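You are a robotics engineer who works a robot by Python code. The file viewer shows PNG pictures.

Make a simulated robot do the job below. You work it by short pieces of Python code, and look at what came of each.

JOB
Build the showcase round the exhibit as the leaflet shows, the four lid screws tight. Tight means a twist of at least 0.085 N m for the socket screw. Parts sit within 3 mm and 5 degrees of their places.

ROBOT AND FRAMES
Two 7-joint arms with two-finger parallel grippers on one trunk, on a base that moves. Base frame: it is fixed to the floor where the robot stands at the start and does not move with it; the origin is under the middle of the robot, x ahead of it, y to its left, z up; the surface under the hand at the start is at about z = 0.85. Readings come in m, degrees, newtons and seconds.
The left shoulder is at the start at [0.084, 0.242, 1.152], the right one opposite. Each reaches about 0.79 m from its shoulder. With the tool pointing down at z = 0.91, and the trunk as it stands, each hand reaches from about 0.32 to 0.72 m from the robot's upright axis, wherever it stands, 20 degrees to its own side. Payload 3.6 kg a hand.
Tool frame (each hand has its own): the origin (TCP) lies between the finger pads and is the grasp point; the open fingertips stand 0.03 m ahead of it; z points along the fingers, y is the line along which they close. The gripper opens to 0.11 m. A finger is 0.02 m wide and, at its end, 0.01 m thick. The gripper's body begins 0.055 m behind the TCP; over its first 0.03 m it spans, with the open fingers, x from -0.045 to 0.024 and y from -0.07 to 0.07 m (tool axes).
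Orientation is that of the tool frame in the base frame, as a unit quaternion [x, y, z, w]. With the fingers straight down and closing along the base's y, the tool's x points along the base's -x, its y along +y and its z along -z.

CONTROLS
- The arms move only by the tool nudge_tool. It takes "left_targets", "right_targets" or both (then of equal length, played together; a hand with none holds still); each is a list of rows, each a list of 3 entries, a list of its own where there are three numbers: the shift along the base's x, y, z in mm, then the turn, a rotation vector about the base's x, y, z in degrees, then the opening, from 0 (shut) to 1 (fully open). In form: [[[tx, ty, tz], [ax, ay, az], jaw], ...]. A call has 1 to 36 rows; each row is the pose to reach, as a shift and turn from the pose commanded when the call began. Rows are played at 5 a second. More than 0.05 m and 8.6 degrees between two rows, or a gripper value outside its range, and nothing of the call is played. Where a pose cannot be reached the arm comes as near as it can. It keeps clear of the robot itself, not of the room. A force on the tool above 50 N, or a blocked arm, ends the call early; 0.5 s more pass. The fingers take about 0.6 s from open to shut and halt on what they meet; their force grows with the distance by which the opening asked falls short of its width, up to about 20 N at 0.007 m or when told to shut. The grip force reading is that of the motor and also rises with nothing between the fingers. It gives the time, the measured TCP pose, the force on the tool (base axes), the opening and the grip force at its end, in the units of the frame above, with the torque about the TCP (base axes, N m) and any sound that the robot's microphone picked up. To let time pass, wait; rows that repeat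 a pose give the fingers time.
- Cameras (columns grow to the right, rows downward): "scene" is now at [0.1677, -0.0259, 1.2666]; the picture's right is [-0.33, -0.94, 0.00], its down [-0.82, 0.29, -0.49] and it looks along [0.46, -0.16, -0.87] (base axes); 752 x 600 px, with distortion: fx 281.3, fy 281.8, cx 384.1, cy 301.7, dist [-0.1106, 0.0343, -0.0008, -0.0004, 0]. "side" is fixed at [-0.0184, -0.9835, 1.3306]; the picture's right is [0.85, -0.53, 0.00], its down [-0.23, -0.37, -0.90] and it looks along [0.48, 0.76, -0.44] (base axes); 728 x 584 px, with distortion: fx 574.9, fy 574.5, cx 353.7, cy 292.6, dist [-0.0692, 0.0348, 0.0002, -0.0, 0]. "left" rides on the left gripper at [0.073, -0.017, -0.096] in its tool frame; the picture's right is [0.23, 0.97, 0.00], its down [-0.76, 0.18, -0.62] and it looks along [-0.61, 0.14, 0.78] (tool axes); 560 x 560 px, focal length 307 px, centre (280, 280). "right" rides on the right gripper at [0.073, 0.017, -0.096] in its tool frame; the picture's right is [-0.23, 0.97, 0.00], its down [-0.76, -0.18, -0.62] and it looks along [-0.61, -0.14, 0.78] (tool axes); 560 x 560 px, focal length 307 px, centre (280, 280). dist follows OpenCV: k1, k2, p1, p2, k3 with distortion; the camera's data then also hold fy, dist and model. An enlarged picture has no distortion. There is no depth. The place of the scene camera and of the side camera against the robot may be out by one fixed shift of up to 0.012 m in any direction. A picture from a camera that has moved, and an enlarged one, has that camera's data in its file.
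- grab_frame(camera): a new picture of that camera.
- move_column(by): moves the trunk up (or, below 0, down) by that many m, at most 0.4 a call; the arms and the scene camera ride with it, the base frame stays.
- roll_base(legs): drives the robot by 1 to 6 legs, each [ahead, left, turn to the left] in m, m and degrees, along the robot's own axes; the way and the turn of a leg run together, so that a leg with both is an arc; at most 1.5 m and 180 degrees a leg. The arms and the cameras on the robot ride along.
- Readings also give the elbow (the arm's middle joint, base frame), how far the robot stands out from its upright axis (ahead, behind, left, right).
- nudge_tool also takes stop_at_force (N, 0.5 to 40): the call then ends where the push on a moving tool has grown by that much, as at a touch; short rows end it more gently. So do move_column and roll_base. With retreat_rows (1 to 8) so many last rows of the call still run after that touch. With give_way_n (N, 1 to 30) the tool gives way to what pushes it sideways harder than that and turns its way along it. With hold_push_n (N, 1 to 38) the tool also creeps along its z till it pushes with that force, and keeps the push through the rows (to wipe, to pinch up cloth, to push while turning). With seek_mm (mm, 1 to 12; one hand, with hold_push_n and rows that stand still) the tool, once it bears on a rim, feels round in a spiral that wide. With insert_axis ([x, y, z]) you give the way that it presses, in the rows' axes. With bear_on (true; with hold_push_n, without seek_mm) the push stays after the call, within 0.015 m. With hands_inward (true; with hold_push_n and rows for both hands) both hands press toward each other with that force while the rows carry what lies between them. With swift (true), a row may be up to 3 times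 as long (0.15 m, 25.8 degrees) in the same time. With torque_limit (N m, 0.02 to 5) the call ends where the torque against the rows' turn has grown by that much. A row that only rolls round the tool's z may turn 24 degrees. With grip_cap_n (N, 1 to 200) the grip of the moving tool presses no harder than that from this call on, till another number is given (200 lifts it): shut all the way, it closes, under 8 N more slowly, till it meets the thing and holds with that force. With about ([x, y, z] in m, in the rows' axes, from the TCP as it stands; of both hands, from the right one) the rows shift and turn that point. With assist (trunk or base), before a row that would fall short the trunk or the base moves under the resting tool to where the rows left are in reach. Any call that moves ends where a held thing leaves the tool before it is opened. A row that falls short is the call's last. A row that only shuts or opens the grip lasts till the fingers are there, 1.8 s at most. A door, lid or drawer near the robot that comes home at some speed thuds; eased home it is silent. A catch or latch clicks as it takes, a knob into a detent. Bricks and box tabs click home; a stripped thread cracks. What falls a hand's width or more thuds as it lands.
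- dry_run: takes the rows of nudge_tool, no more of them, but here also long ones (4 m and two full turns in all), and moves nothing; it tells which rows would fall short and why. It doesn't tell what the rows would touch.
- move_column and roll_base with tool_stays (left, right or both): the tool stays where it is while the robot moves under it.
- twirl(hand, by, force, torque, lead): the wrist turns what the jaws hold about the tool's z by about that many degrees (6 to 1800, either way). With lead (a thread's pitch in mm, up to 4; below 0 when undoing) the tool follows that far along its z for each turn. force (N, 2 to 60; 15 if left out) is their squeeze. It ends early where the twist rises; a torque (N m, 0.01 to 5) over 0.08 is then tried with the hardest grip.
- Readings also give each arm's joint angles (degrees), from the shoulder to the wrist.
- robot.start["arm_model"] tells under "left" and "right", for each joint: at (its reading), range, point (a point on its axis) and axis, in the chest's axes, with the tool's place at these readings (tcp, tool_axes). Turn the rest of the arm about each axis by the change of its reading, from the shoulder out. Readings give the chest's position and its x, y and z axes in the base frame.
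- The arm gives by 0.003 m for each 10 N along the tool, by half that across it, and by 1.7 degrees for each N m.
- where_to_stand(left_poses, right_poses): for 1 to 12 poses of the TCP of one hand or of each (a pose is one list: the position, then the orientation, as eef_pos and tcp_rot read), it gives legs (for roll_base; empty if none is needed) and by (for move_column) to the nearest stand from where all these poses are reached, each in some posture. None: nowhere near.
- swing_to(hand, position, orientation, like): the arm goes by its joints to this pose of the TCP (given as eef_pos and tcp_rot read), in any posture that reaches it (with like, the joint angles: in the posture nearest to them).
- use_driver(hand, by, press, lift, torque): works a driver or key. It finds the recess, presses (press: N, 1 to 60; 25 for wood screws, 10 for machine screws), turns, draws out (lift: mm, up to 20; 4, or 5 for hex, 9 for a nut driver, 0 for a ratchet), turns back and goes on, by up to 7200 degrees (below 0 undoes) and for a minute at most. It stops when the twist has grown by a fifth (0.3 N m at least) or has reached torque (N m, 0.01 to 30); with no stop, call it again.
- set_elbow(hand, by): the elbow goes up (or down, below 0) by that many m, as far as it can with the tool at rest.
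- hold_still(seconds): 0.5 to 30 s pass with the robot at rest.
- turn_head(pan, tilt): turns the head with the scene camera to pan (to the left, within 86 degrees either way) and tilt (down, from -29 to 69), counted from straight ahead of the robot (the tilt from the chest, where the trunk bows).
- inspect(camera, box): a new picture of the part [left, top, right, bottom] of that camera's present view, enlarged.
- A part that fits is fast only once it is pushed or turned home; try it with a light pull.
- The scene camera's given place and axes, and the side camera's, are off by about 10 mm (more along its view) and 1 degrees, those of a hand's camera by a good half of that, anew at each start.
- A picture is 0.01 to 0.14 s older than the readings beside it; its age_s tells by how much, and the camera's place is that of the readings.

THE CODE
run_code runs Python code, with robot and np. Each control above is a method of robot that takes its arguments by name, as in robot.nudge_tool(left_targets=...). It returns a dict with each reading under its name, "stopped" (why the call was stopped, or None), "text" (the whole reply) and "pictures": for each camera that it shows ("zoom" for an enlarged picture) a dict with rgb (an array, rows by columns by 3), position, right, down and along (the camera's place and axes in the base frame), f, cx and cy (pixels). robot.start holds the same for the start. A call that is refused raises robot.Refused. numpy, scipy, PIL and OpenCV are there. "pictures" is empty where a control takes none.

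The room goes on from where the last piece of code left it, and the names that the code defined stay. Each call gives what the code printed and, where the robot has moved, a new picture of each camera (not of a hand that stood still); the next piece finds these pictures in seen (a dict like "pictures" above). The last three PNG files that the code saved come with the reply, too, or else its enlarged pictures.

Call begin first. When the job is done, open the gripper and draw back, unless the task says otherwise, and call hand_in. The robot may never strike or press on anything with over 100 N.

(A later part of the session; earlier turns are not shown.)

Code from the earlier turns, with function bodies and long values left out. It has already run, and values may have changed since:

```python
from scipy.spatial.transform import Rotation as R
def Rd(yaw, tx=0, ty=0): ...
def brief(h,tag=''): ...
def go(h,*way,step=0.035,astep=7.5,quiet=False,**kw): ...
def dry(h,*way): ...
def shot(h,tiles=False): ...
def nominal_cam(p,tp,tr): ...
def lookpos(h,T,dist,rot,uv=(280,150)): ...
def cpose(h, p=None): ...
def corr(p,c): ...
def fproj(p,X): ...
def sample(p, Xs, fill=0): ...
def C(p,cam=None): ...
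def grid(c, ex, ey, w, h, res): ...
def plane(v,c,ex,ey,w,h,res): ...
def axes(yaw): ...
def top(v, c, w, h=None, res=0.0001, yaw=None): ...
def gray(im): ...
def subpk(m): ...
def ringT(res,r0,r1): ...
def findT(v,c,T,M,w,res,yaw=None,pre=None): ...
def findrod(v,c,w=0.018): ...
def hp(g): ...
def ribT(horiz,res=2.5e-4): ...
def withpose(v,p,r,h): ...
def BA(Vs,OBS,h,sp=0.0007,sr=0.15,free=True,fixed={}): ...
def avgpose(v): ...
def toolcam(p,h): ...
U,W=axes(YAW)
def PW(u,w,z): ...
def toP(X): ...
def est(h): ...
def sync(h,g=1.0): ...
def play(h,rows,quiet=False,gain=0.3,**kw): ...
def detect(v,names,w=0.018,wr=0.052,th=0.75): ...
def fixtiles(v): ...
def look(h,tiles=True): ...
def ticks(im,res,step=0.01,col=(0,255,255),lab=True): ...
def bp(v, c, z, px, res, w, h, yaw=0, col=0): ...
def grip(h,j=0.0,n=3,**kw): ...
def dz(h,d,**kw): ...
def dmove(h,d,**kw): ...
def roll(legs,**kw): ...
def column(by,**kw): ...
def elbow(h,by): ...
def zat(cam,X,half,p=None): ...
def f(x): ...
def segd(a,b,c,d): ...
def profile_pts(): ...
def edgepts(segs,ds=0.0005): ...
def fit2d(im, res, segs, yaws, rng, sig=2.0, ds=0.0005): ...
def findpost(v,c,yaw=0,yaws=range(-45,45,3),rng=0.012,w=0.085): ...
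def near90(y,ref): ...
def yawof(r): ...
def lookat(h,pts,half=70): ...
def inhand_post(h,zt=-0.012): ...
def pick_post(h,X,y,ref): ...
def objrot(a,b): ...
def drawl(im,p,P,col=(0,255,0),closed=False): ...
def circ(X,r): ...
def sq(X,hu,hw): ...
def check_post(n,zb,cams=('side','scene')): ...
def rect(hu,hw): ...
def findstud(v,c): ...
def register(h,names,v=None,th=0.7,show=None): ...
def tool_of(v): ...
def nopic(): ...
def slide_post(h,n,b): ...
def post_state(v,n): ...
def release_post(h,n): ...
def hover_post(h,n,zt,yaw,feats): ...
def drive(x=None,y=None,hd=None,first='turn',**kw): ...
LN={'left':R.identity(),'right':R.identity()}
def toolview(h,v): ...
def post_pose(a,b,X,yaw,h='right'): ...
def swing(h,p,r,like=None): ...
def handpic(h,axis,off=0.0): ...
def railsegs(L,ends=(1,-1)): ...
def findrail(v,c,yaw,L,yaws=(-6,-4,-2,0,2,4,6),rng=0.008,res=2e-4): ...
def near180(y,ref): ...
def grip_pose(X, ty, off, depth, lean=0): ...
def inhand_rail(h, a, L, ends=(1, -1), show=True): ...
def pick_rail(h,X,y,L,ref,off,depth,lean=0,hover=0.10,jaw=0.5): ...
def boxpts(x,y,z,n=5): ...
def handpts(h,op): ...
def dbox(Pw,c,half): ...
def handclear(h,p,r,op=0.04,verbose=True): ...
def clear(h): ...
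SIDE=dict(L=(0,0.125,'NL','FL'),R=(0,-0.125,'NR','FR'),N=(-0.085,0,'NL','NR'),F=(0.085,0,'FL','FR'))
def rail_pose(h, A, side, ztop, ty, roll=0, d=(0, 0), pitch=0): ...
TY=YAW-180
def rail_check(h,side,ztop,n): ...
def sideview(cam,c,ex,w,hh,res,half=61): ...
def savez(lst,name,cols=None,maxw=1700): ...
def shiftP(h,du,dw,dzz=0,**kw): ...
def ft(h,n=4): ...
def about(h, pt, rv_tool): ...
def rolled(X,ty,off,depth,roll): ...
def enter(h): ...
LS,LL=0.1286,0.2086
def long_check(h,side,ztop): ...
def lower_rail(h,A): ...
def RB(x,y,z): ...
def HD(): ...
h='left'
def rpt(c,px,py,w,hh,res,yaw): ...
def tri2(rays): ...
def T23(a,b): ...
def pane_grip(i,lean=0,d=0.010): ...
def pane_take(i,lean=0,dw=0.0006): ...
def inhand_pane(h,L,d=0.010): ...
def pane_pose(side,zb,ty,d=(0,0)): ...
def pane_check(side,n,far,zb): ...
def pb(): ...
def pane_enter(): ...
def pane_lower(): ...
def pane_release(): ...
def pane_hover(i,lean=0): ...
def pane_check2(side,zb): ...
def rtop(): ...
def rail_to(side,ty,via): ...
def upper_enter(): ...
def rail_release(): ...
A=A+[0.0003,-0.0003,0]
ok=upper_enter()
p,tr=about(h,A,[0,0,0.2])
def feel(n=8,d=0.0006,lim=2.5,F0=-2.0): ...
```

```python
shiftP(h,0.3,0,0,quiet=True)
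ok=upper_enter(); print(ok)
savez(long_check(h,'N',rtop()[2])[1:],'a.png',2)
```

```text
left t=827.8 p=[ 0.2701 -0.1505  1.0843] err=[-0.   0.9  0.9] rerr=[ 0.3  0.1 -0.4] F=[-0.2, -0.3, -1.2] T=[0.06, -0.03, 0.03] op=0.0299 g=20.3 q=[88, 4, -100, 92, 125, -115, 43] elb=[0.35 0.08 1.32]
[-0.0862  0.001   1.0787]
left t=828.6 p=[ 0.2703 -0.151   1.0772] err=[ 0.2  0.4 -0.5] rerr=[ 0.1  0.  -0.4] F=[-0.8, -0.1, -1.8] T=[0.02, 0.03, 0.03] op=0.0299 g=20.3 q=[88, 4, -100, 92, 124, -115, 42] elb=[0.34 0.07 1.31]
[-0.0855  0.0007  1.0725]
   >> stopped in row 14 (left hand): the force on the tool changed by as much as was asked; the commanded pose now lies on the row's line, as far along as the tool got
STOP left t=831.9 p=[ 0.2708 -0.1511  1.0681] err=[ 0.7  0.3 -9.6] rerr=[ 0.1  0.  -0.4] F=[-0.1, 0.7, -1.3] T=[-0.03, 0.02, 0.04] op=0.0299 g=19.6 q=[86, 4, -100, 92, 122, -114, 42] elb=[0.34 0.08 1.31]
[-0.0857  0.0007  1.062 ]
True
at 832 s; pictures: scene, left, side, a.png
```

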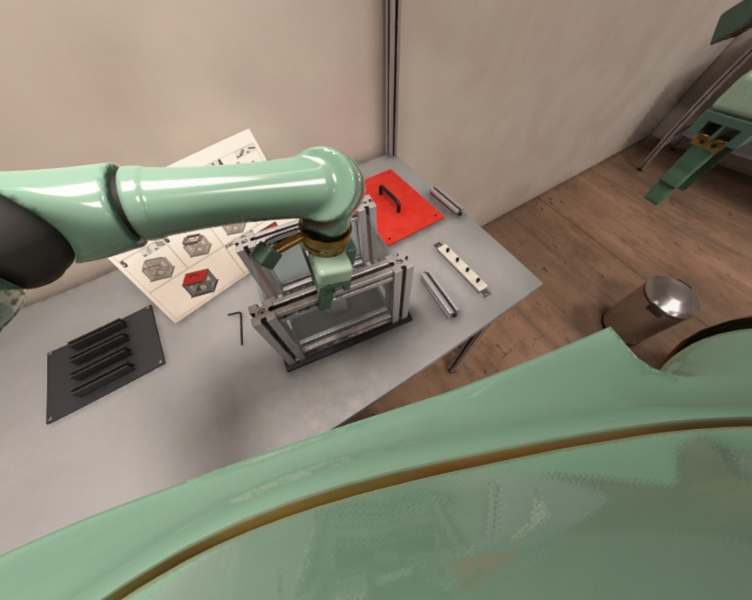

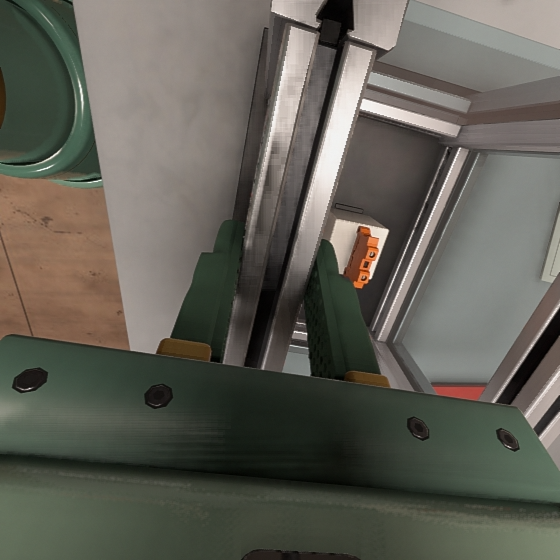

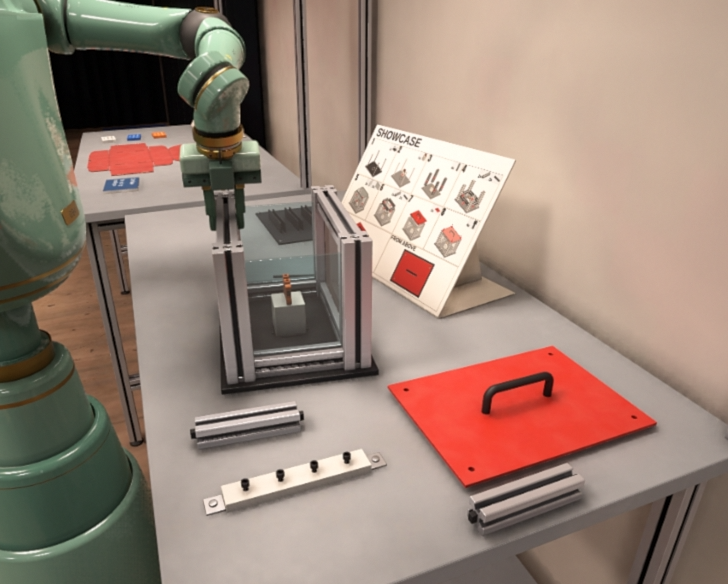

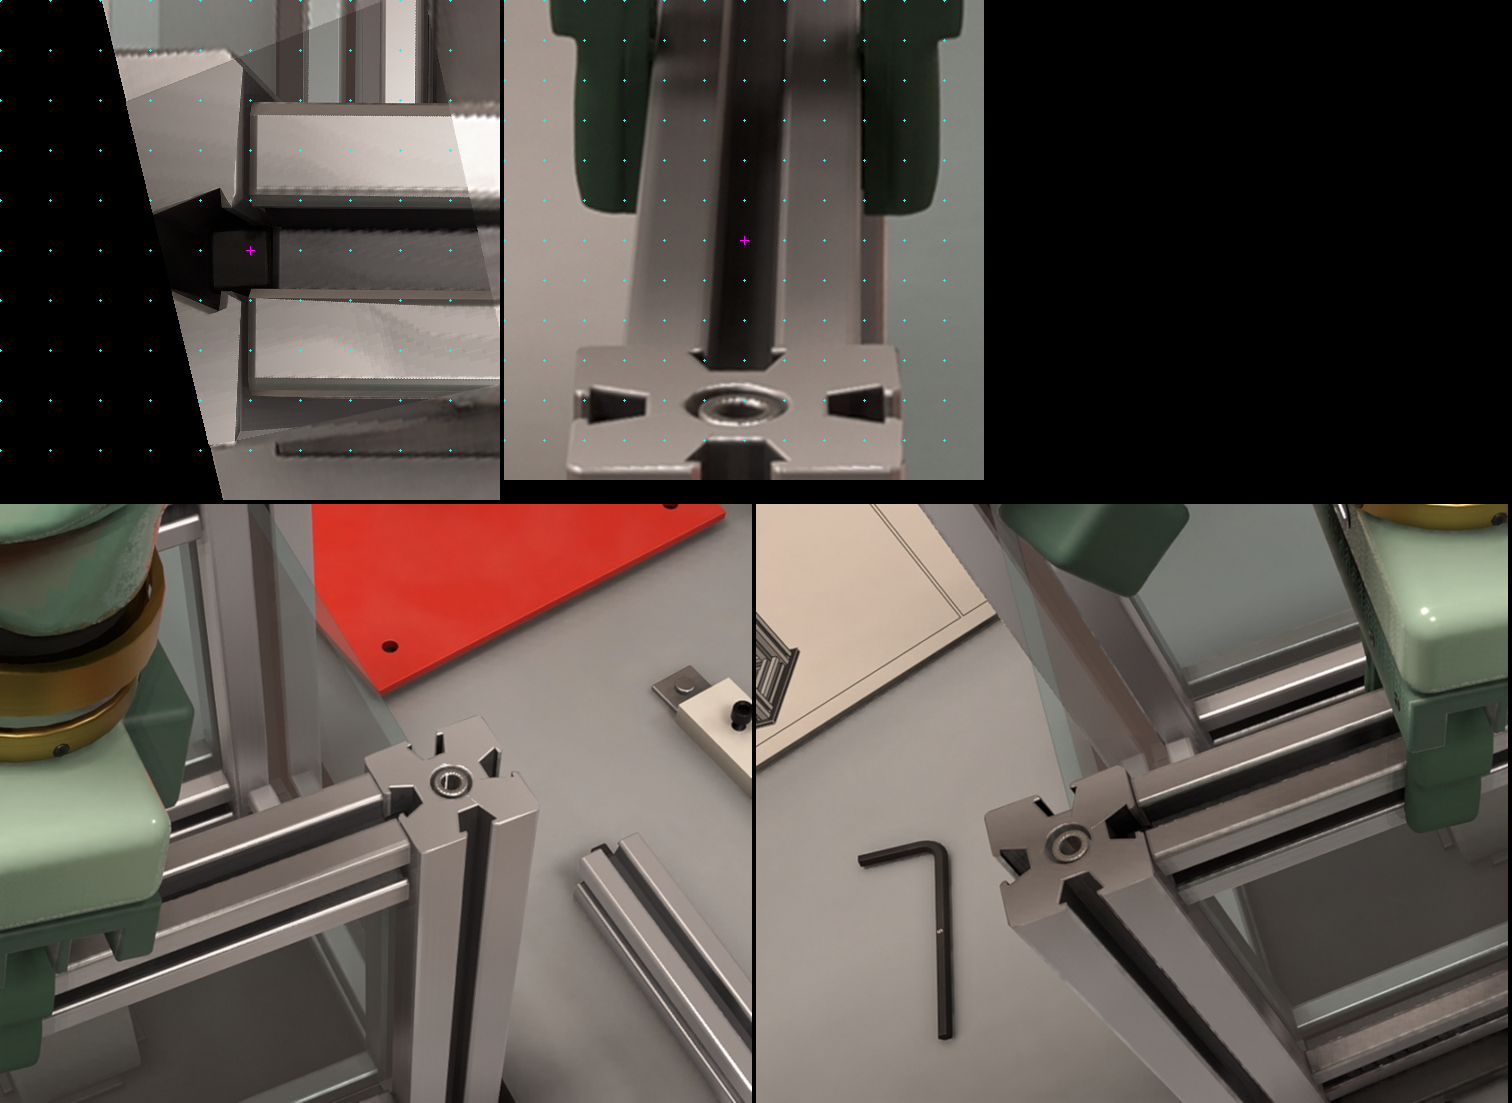

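```python
assert rail_release(); LN[h]=R.identity()
r=go('left',(np.array([0.33,-0.08,1.22]),Rd(-90)),(RB(0.38,0.28,1.26),Rd(-64),0.6))
h='right'; LN[h]=R.identity()
r=go('right',(RB(0.40,-0.34,1.22),Rd(-170)))
drive(-0.065,-0.22,10,first='move')
brief('right'); brief('left')
```

```text
left t=832.9 p=[ 0.2703 -0.1508  1.0677] err=[ 0.5 -0.   0.6] rerr=[ 0. -0. -0.] F=[0.6, -0.2, -0.4] T=[0.0, -0.01, 0.0] op=0.0457 g=0.0 q=[86, 4, -100, 92, 122, -114, 42] elb=[0.34 0.08 1.31]
left t=834.8 p=[ 0.2696 -0.1516  1.1074] err=[-0.2 -0.8  0.3] rerr=[ 0. -0. -0.] F=[0.7, 0.4, 0.3] T=[0.02, 0.0, -0.01] op=0.0457 g=0.1 q=[92, 4, -99, 94, 129, -116, 43] elb=[0.35 0.08 1.34]
left t=835.8 p=[ 0.2684 -0.1514  1.1579] err=[-1.4 -0.6  0.8] rerr=[ 0. -0. -0.] F=[-0.3, 0.0, 0.1] T=[0.01, 0.0, 0.01] op=0.0457 g=0.0 q=[99, 4, -98, 95, 137, -118, 44] elb=[0.34 0.08 1.38]
left t=838.9 p=[0.3983 0.0977 1.2603] err=[ 0.8 -0.8  0.3] rerr=[ 0.3 -0.   0.1] F=[0.1, 0.1, 0.0] T=[0.02, 0.0, 0.01] op=0.0658 g=0.0 q=[115, 60, -97, 117, 146, -119, 58] elb=[0.32 0.38 1.41]
right t=840.6 p=[ 0.1472 -0.4681  1.2201] err=[0.5 0.7 0.1] rerr=[-0.2  0.1 -0.2] F=[-1.0, 0.5, 0.7] T=[-0.01, 0.02, 0.03] op=0.0547 g=0.1 q=[124, 66, -116, 112, -112, 107, -26] elb=[-0.14 -0.53  1.41]
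base [-0.0648, -0.2145, 10.0] stopped None chest [-0.0509, -0.2145, 1.3476]
right t=844.1 p=[ 0.3896 -0.4825  1.2194] err=[ 0.1  0.3 -1. ] rerr=[ 0.  -0.1  0. ] F=[0.6, -0.1, -0.2] T=[0.02, 0.0, 0.0] op=0.0547 g=0.2 q=[124, 66, -116, 112, -112, 107, -26] elb=[ 0.19 -0.7   1.42]
left t=844.1 p=[0.2607 0.1253 1.2612] err=[-0.2  0.1  1. ] rerr=[ 0. -0. -0.] F=[0.0, -0.5, 0.0] T=[0.01, 0.03, 0.01] op=0.0658 g=0.0 q=[113, 61, -95, 117, 146, -120, 59] elb=[0.04 0.31 1.41]
at 844 s; pictures: scene, right, left, side
```

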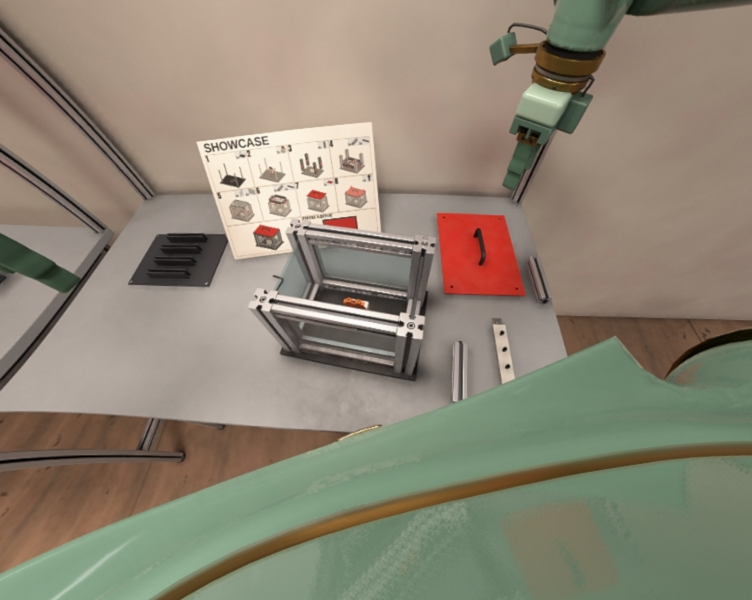

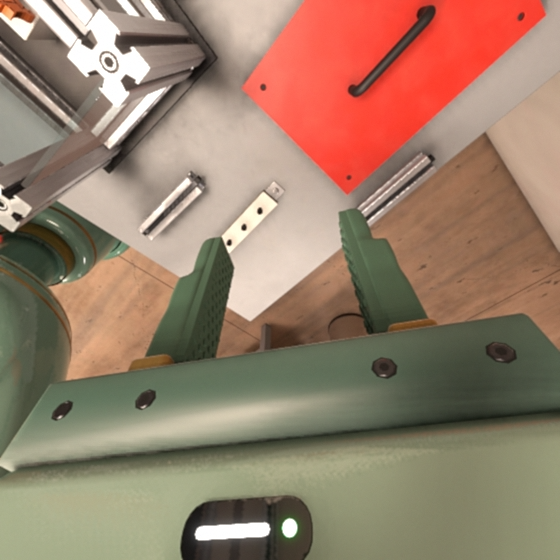

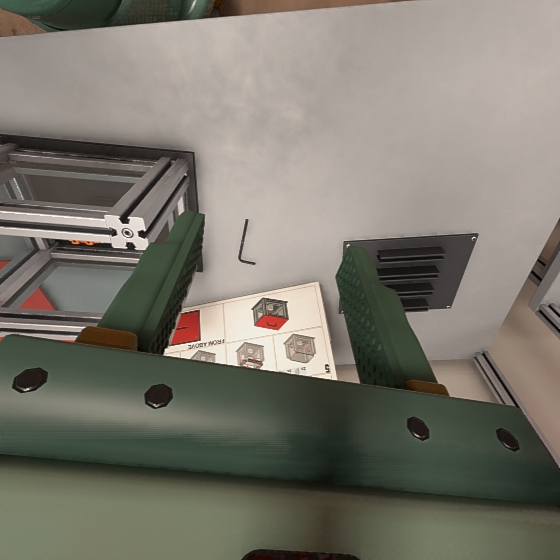

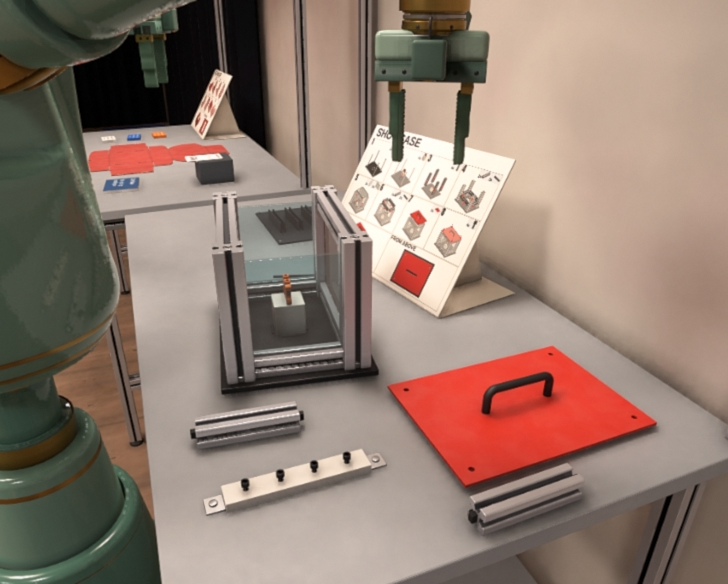

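```python
Xs2=np.array([0.39,-0.69,0.88])
p,tr,ln=grip_pose(Xs2,-190,-0.014,0.02,0)
r=go(h,(p+[0.0,0.02,0.2],tr,0.45),(p+[0.005,0,0.11],),step=0.03); assert not r['bad']
dz(h,0,quiet=True); v=look(h)
X2,y2,s,im=findrail(v,Xs2,-10,LS,range(-8,9,2),0.015); print(X2,y2,s)
savez([im,ticks(top(v,X2,0.2,0.22,res=3e-4,yaw=y2)[0],3e-4)],'a.png')
```

```text
right t=847.6 p=[ 0.3805 -0.6865  0.9994] err=[-0.7  1.1 -0.6] rerr=[0.  0.  0.1] F=[-0.1, -0.4, -0.2] T=[0.01, -0.01, 0.0] op=0.0499 g=0.1 q=[96, 82, -124, 90, -109, 70, 9] elb=[ 0.14 -0.74  1.33]
[ 0.3882 -0.6822  0.88  ] -10.140215111894634 0.728001540839911
at 848 s; pictures: scene, right, side, a.png
```

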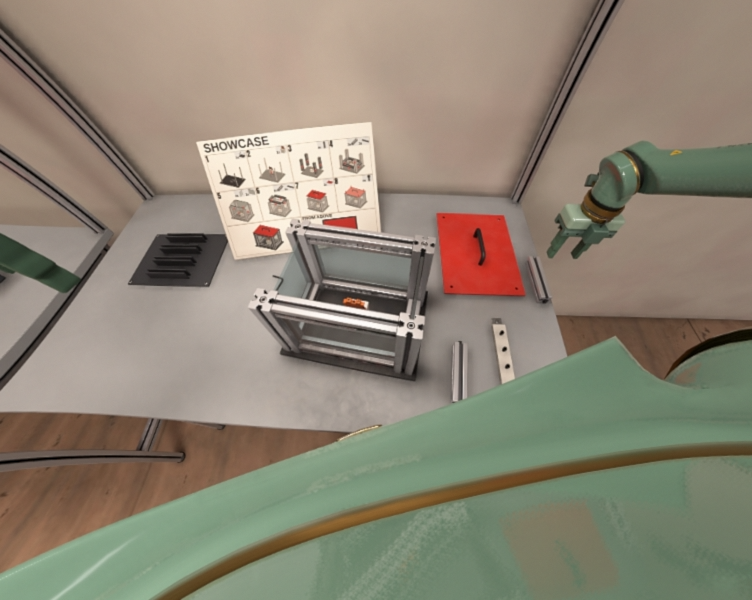

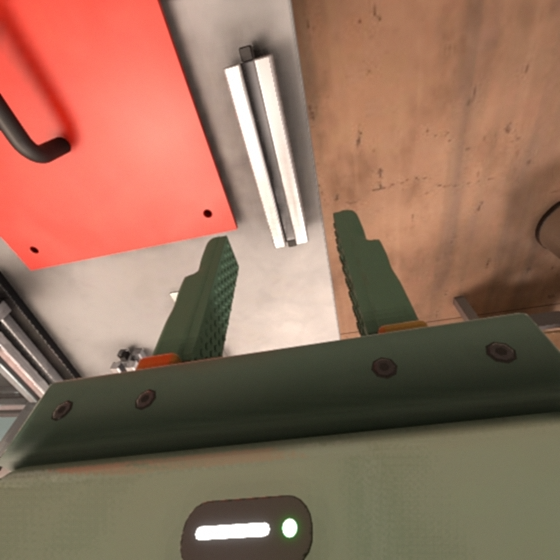

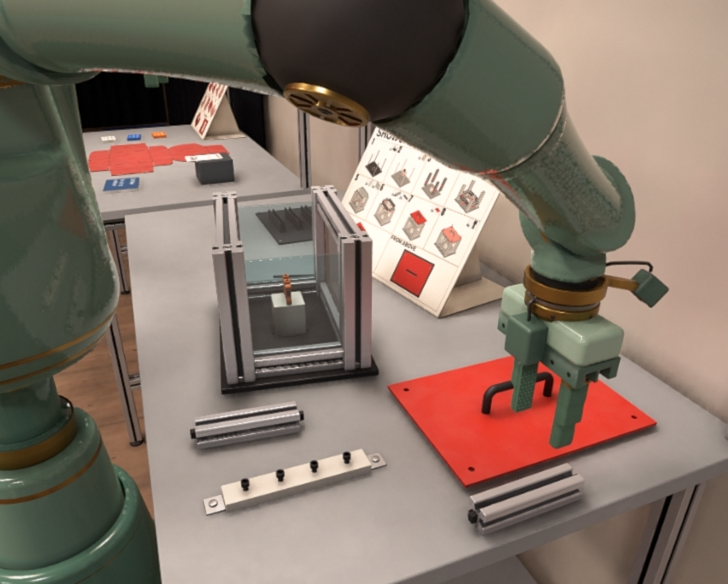

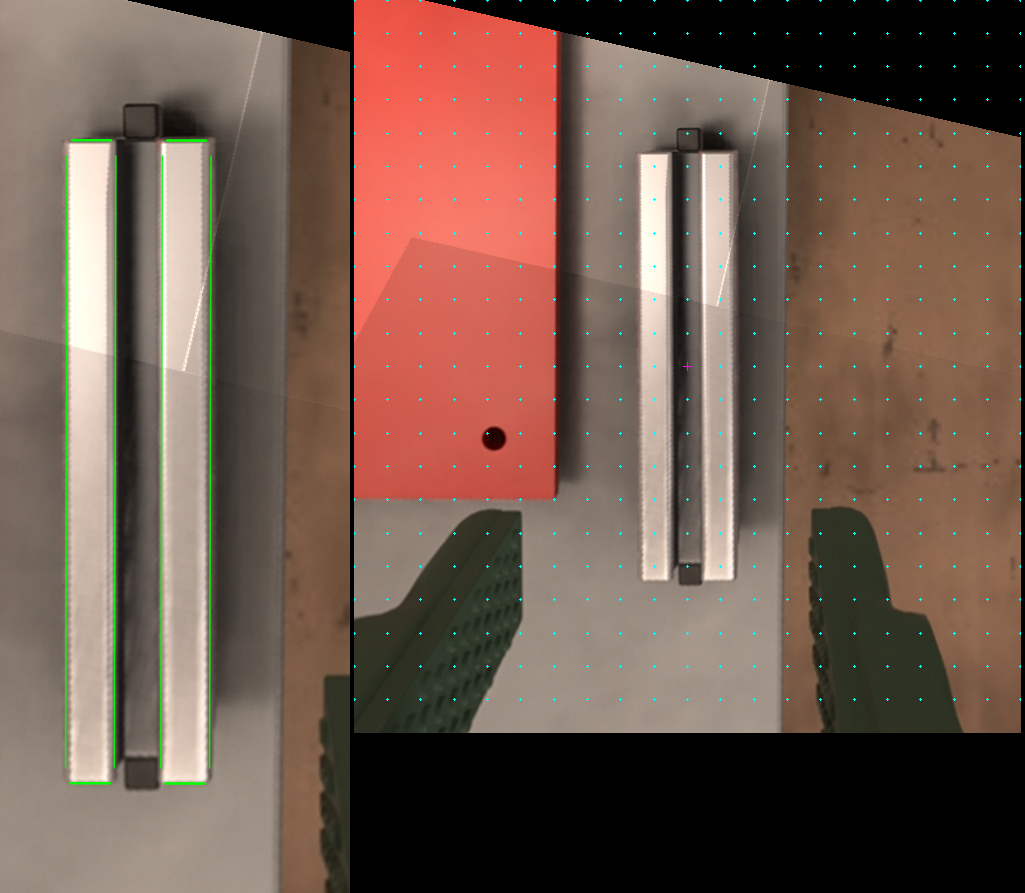

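```python
A,im=pick_rail(h,X2,y2,LS,-190,0.0,0.022,0,hover=0.10,jaw=0.42)
r=dz(h,0.06,step=0.01)
im2=inhand_rail(h,A,LS)
p,tr=rail_pose(h,A,'L',1.13,TY)
dry(h,(np.array([0.39,-0.60,1.15]),),(np.array([0.39,-0.3,1.15]),Rd(TY)),(p,tr),(p-[0,0,0.07],))
savez([im,im2[:900]],'a.png')
```

```text
right t=848.8 p=[ 0.3985 -0.6827  0.9881] err=[-1.6  1.7  0.1] rerr=[ 0.   0.1 -0.2] F=[-0.1, 0.4, 0.2] T=[0.0, 0.0, 0.02] op=0.0457 g=0.0 q=[93, 77, -124, 84, -104, 67, 8] elb=[ 0.16 -0.72  1.33]
rail [ 0.3873 -0.6815  0.88  ] -9.82 0.78 [-0.9  0.8  0. ]
clear {'fore': (291.0, 'FR'), 'upper': (311.0, 'NR'), 'cam': (326.9, 'FR'), 'body': (255.3, 'FR'), 'box': (285.0, 'FR'), 'ring': (282.8, 'FR')}
right t=852.2 p=[ 0.3889 -0.6824  0.8885] err=[ 1.3 -0.7  0.5] rerr=[ 0.1  0.1 -0.1] F=[0.6, 0.5, -0.6] T=[-0.02, -0.03, -0.01] op=0.0457 g=0.1 q=[75, 68, -122, 73, -93, 49, 10] elb=[ 0.19 -0.7   1.29]
right t=853.2 p=[ 0.3866 -0.6815  0.8864] err=[-1.3  0.5 -1.7] rerr=[-0.   0.1  0.1] F=[-0.4, 0.2, 1.2] T=[0.0, -0.15, 0.01] op=0.0294 g=20.2 q=[75, 68, -122, 73, -94, 49, 10] elb=[ 0.19 -0.7   1.29]
rail top middle in the tool [-0.0002  0.      0.008 ]
right t=854.4 p=[ 0.3875 -0.6814  0.9077] err=[-0.4  0.6 -0.4] rerr=[-0.   0.1 -0. ] F=[0.9, 1.0, -1.4] T=[0.01, 0.02, 0.0] op=0.0294 g=20.1 q=[78, 70, -122, 77, -97, 52, 11] elb=[ 0.18 -0.7   1.3 ]
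right t=856.1 p=[ 0.3883 -0.6824  0.9686] err=[ 0.6 -0.3  0.6] rerr=[ 0.1  0.  -0. ] F=[-1.4, 0.1, -1.2] T=[-0.03, -0.02, 0.01] op=0.0294 g=20.1 q=[88, 77, -121, 85, -105, 64, 10] elb=[ 0.15 -0.73  1.32]
every row is in reach
at 856 s; pictures: scene, right, side, a.png
```

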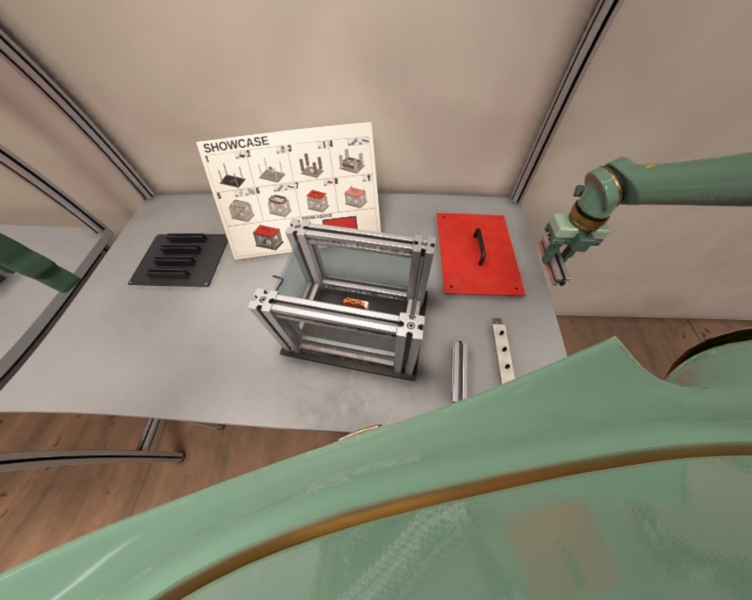

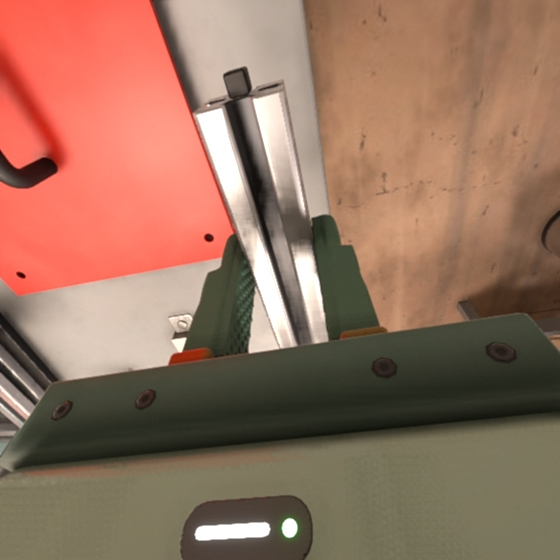

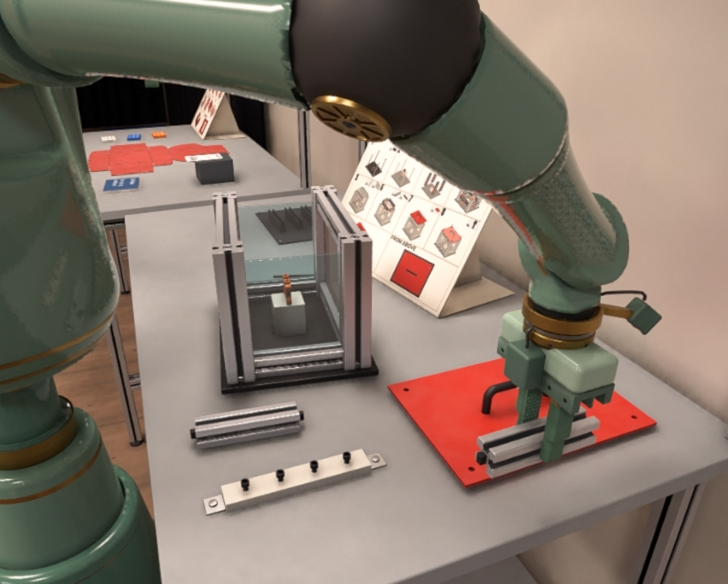

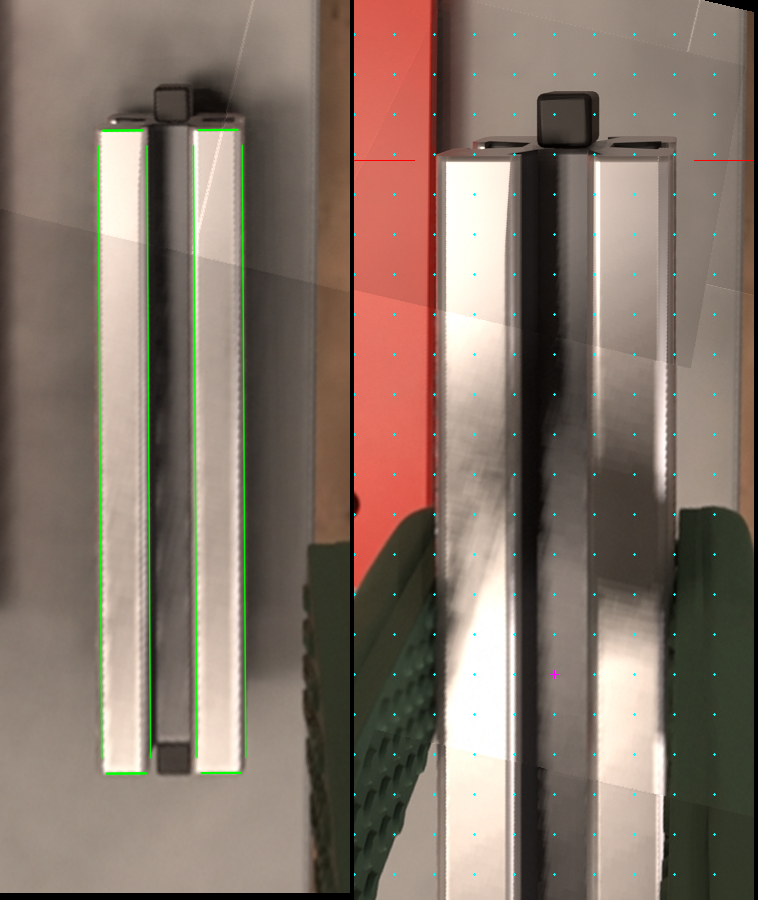

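```python
A=A+[0.0006,0.0001,0]
rail_to('L',TY,[(np.array([0.39,-0.62,1.15]),),(np.array([0.39,-0.3,1.15]),Rd(TY))])
def short_check(side):
    w=SIDE[side][1]; z=rtop()[2]
    return rail_check(h,side,z,'F'+side)+[sideview('side',PW(-0.065,w-0.015,1.07),U,0.05,0.05,1e-4,61),zat('scene',PW(-0.065,w,1.07),62)['rgb'],sideview('side',PW(0.065,w-0.015,1.07),U,0.05,0.05,1e-4,61)]
savez(short_check('L'),'a.png',3)
```

```text
right t=862.5 p=[ 0.385  -0.0799  1.1389] err=[0.3 1.5 0.9] rerr=[-0.4 -0.2  0.2] F=[0.4, -0.3, -0.2] T=[0.0, -0.03, -0.02] op=0.0294 g=20.1 q=[96, -2, -100, 70, -113, 99, 70] elb=[ 0.31 -0.36  1.37]
right t=866.2 p=[ 0.384  -0.0811  1.1046] err=[-0.7  0.3  0.1] rerr=[-0.3 -0.2 -0.2] F=[-0.2, -0.6, -1.7] T=[0.0, -0.02, 0.03] op=0.0294 g=19.9 q=[93, -2, -101, 70, -115, 96, 72] elb=[ 0.31 -0.36  1.35]
[-0.0006  0.1241  1.0964]
at 866 s; pictures: scene, right, side, a.png
```

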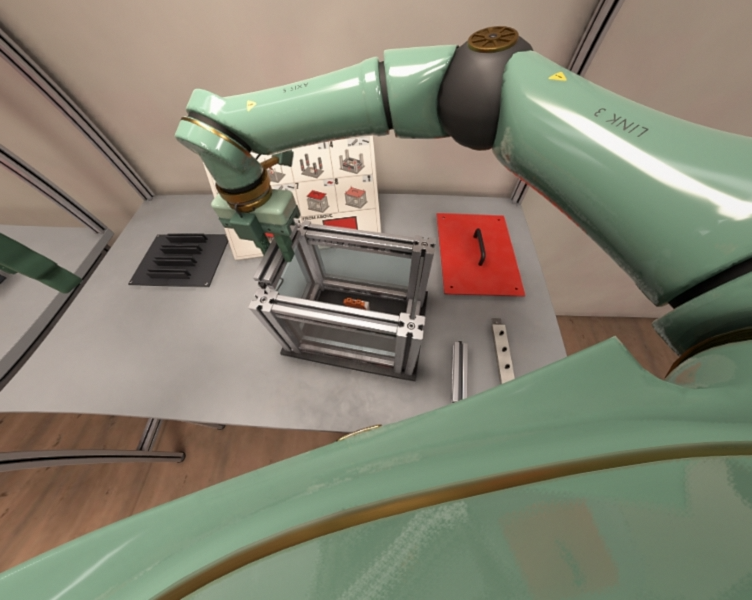

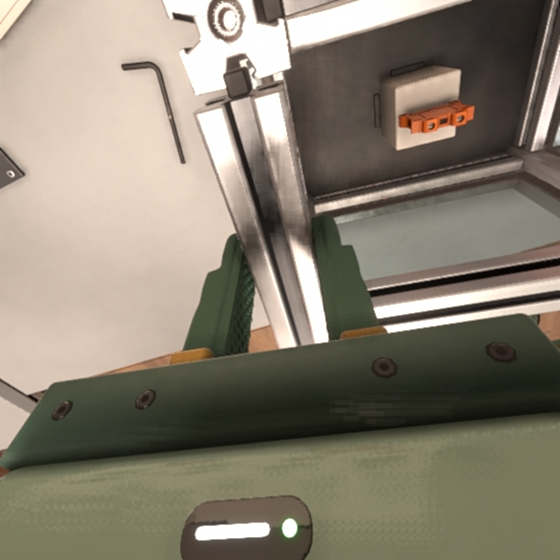

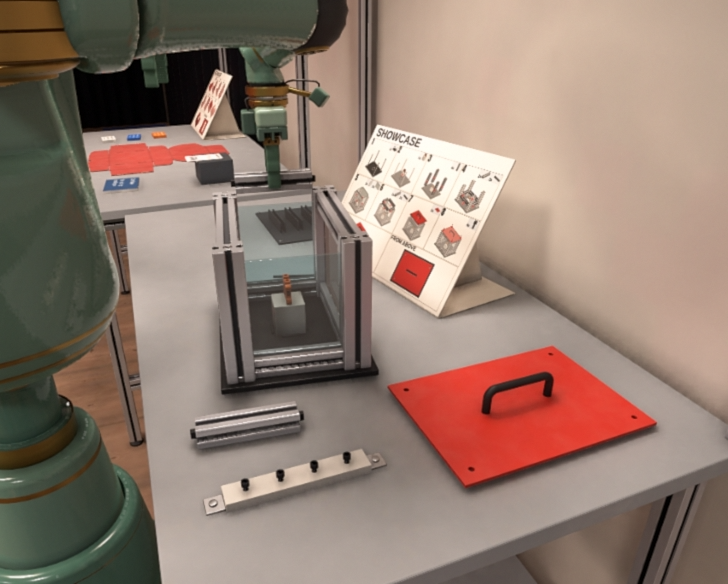

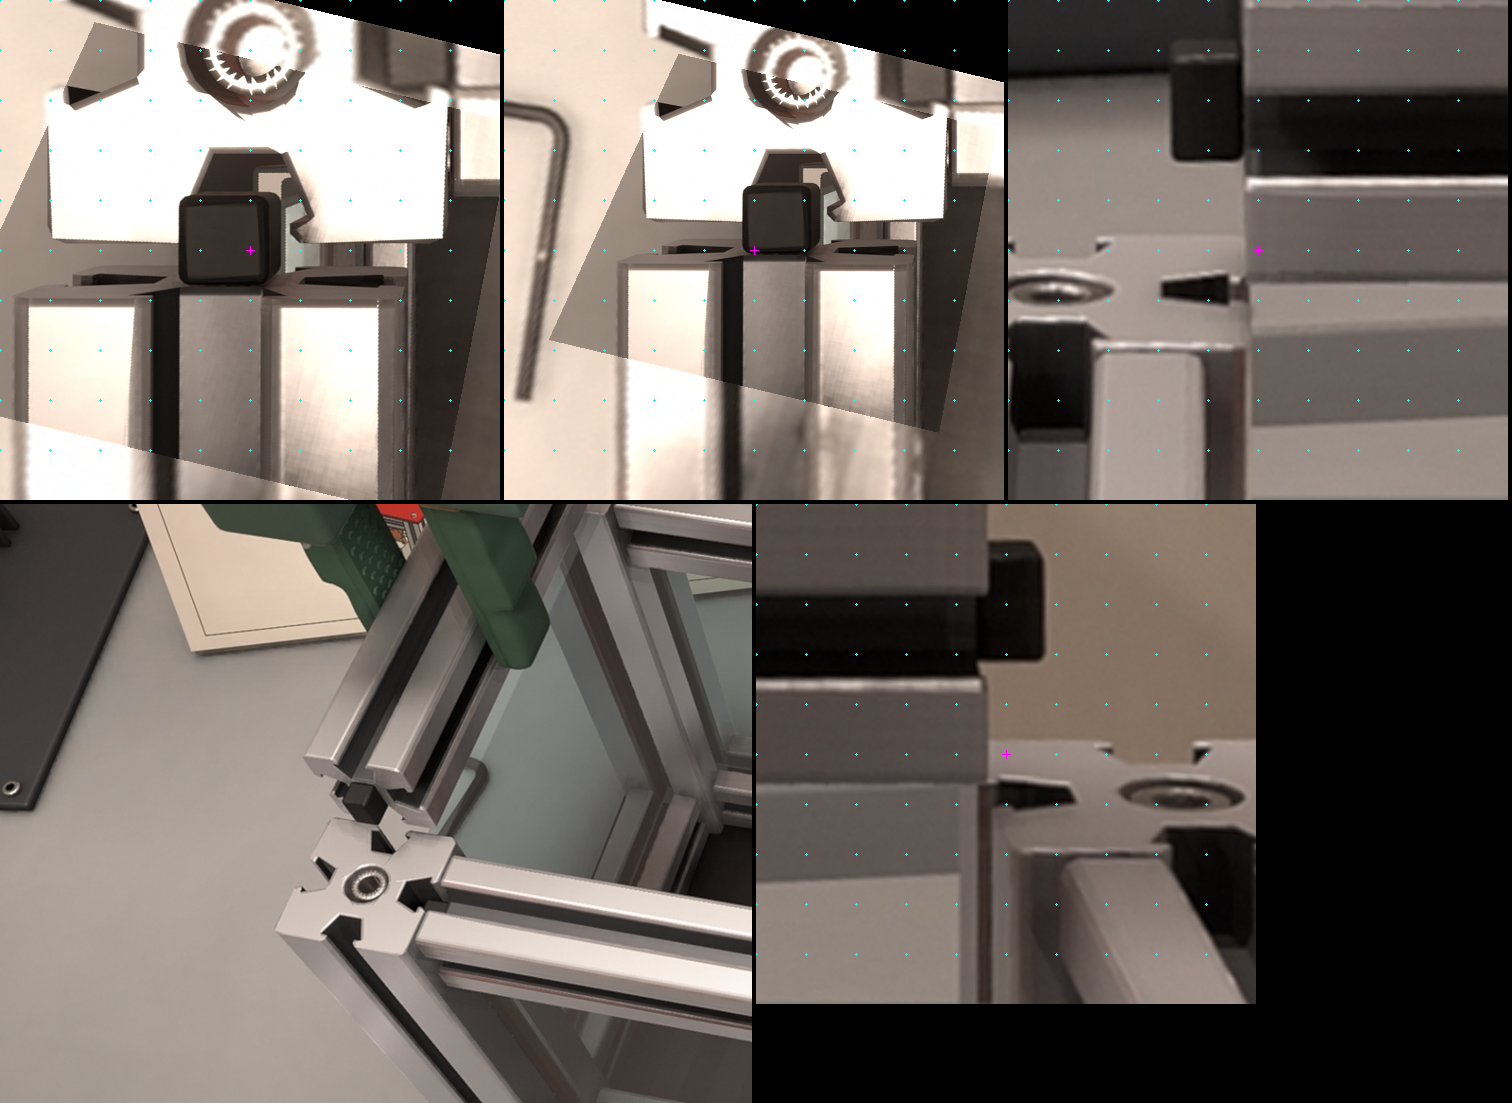

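```python
shiftP(h,1.1,1.0,-1.5); print(rtop())
savez(short_check('L'),'a.png',3)
```

```text
right t=866.9 p=[ 0.3841 -0.082   1.1027] err=[-1.9 -1.1 -0.3] rerr=[ 0.1 -0.1 -0.2] F=[0.3, -1.1, -1.6] T=[0.02, 0.03, -0.01] op=0.0294 g=20.3 q=[92, -1, -101, 70, -115, 95, 72] elb=[ 0.31 -0.36  1.34]
[0.0002 0.1245 1.0961]
at 867 s; pictures: scene, side, a.png
```

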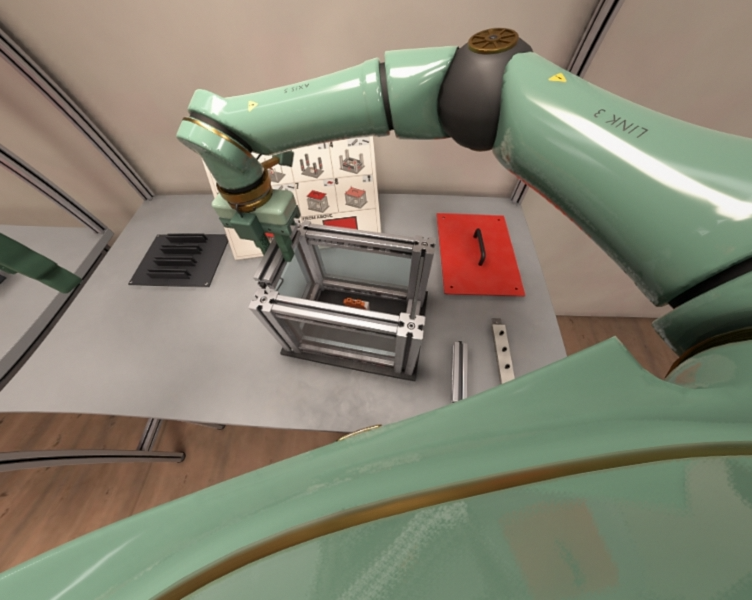

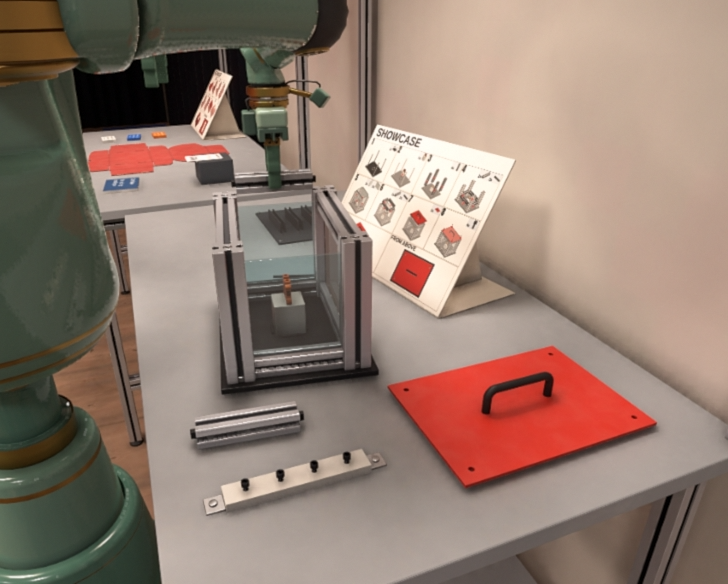

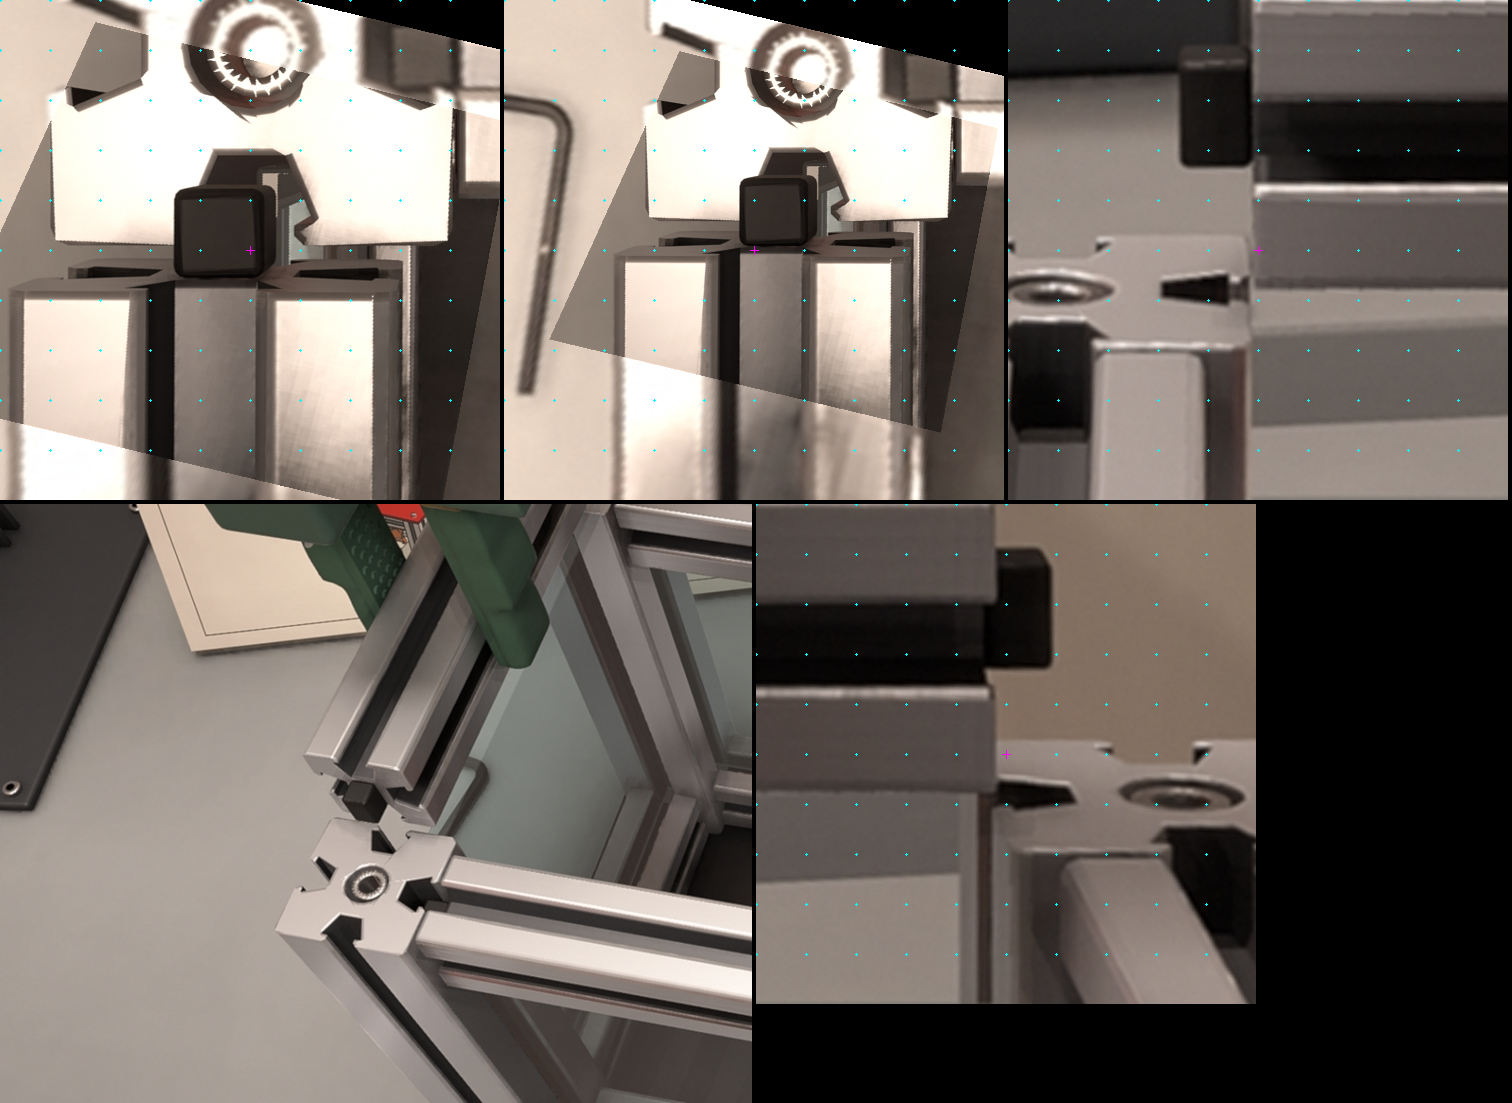

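```python
shiftP(h,0.3,0.2,0,quiet=True)
ok=upper_enter(); print(ok)
savez(short_check('L')[1:],'a.png',2)
```

```text
right t=868.9 p=[ 0.3856 -0.0795  1.0957] err=[-0.8  1.3 -0.3] rerr=[ 0.1 -0.1 -0.2] F=[0.9, -0.2, -0.9] T=[-0.02, -0.01, 0.01] op=0.0294 g=19.7 q=[92, -2, -101, 69, -115, 95, 72] elb=[ 0.31 -0.36  1.34]
[0.0006 0.1265 1.0878]
   >> stopped in row 5 (right hand): the force on the tool changed by as much as was asked; the commanded pose now lies on the row's line, as far along as the tool got
STOP right t=870.4 p=[ 0.3853 -0.0819  1.0875] err=[-1.1 -1.1 -8.5] rerr=[ 0.1 -0.1 -0.2] F=[0.3, 0.1, -2.1] T=[0.03, 0.0, 0.07] op=0.0294 g=20.3 q=[91, -2, -102, 69, -116, 94, 72] elb=[ 0.31 -0.35  1.33]
[0.0011 0.1253 1.0797]
False
at 870 s; pictures: scene, right, side, a.png
```

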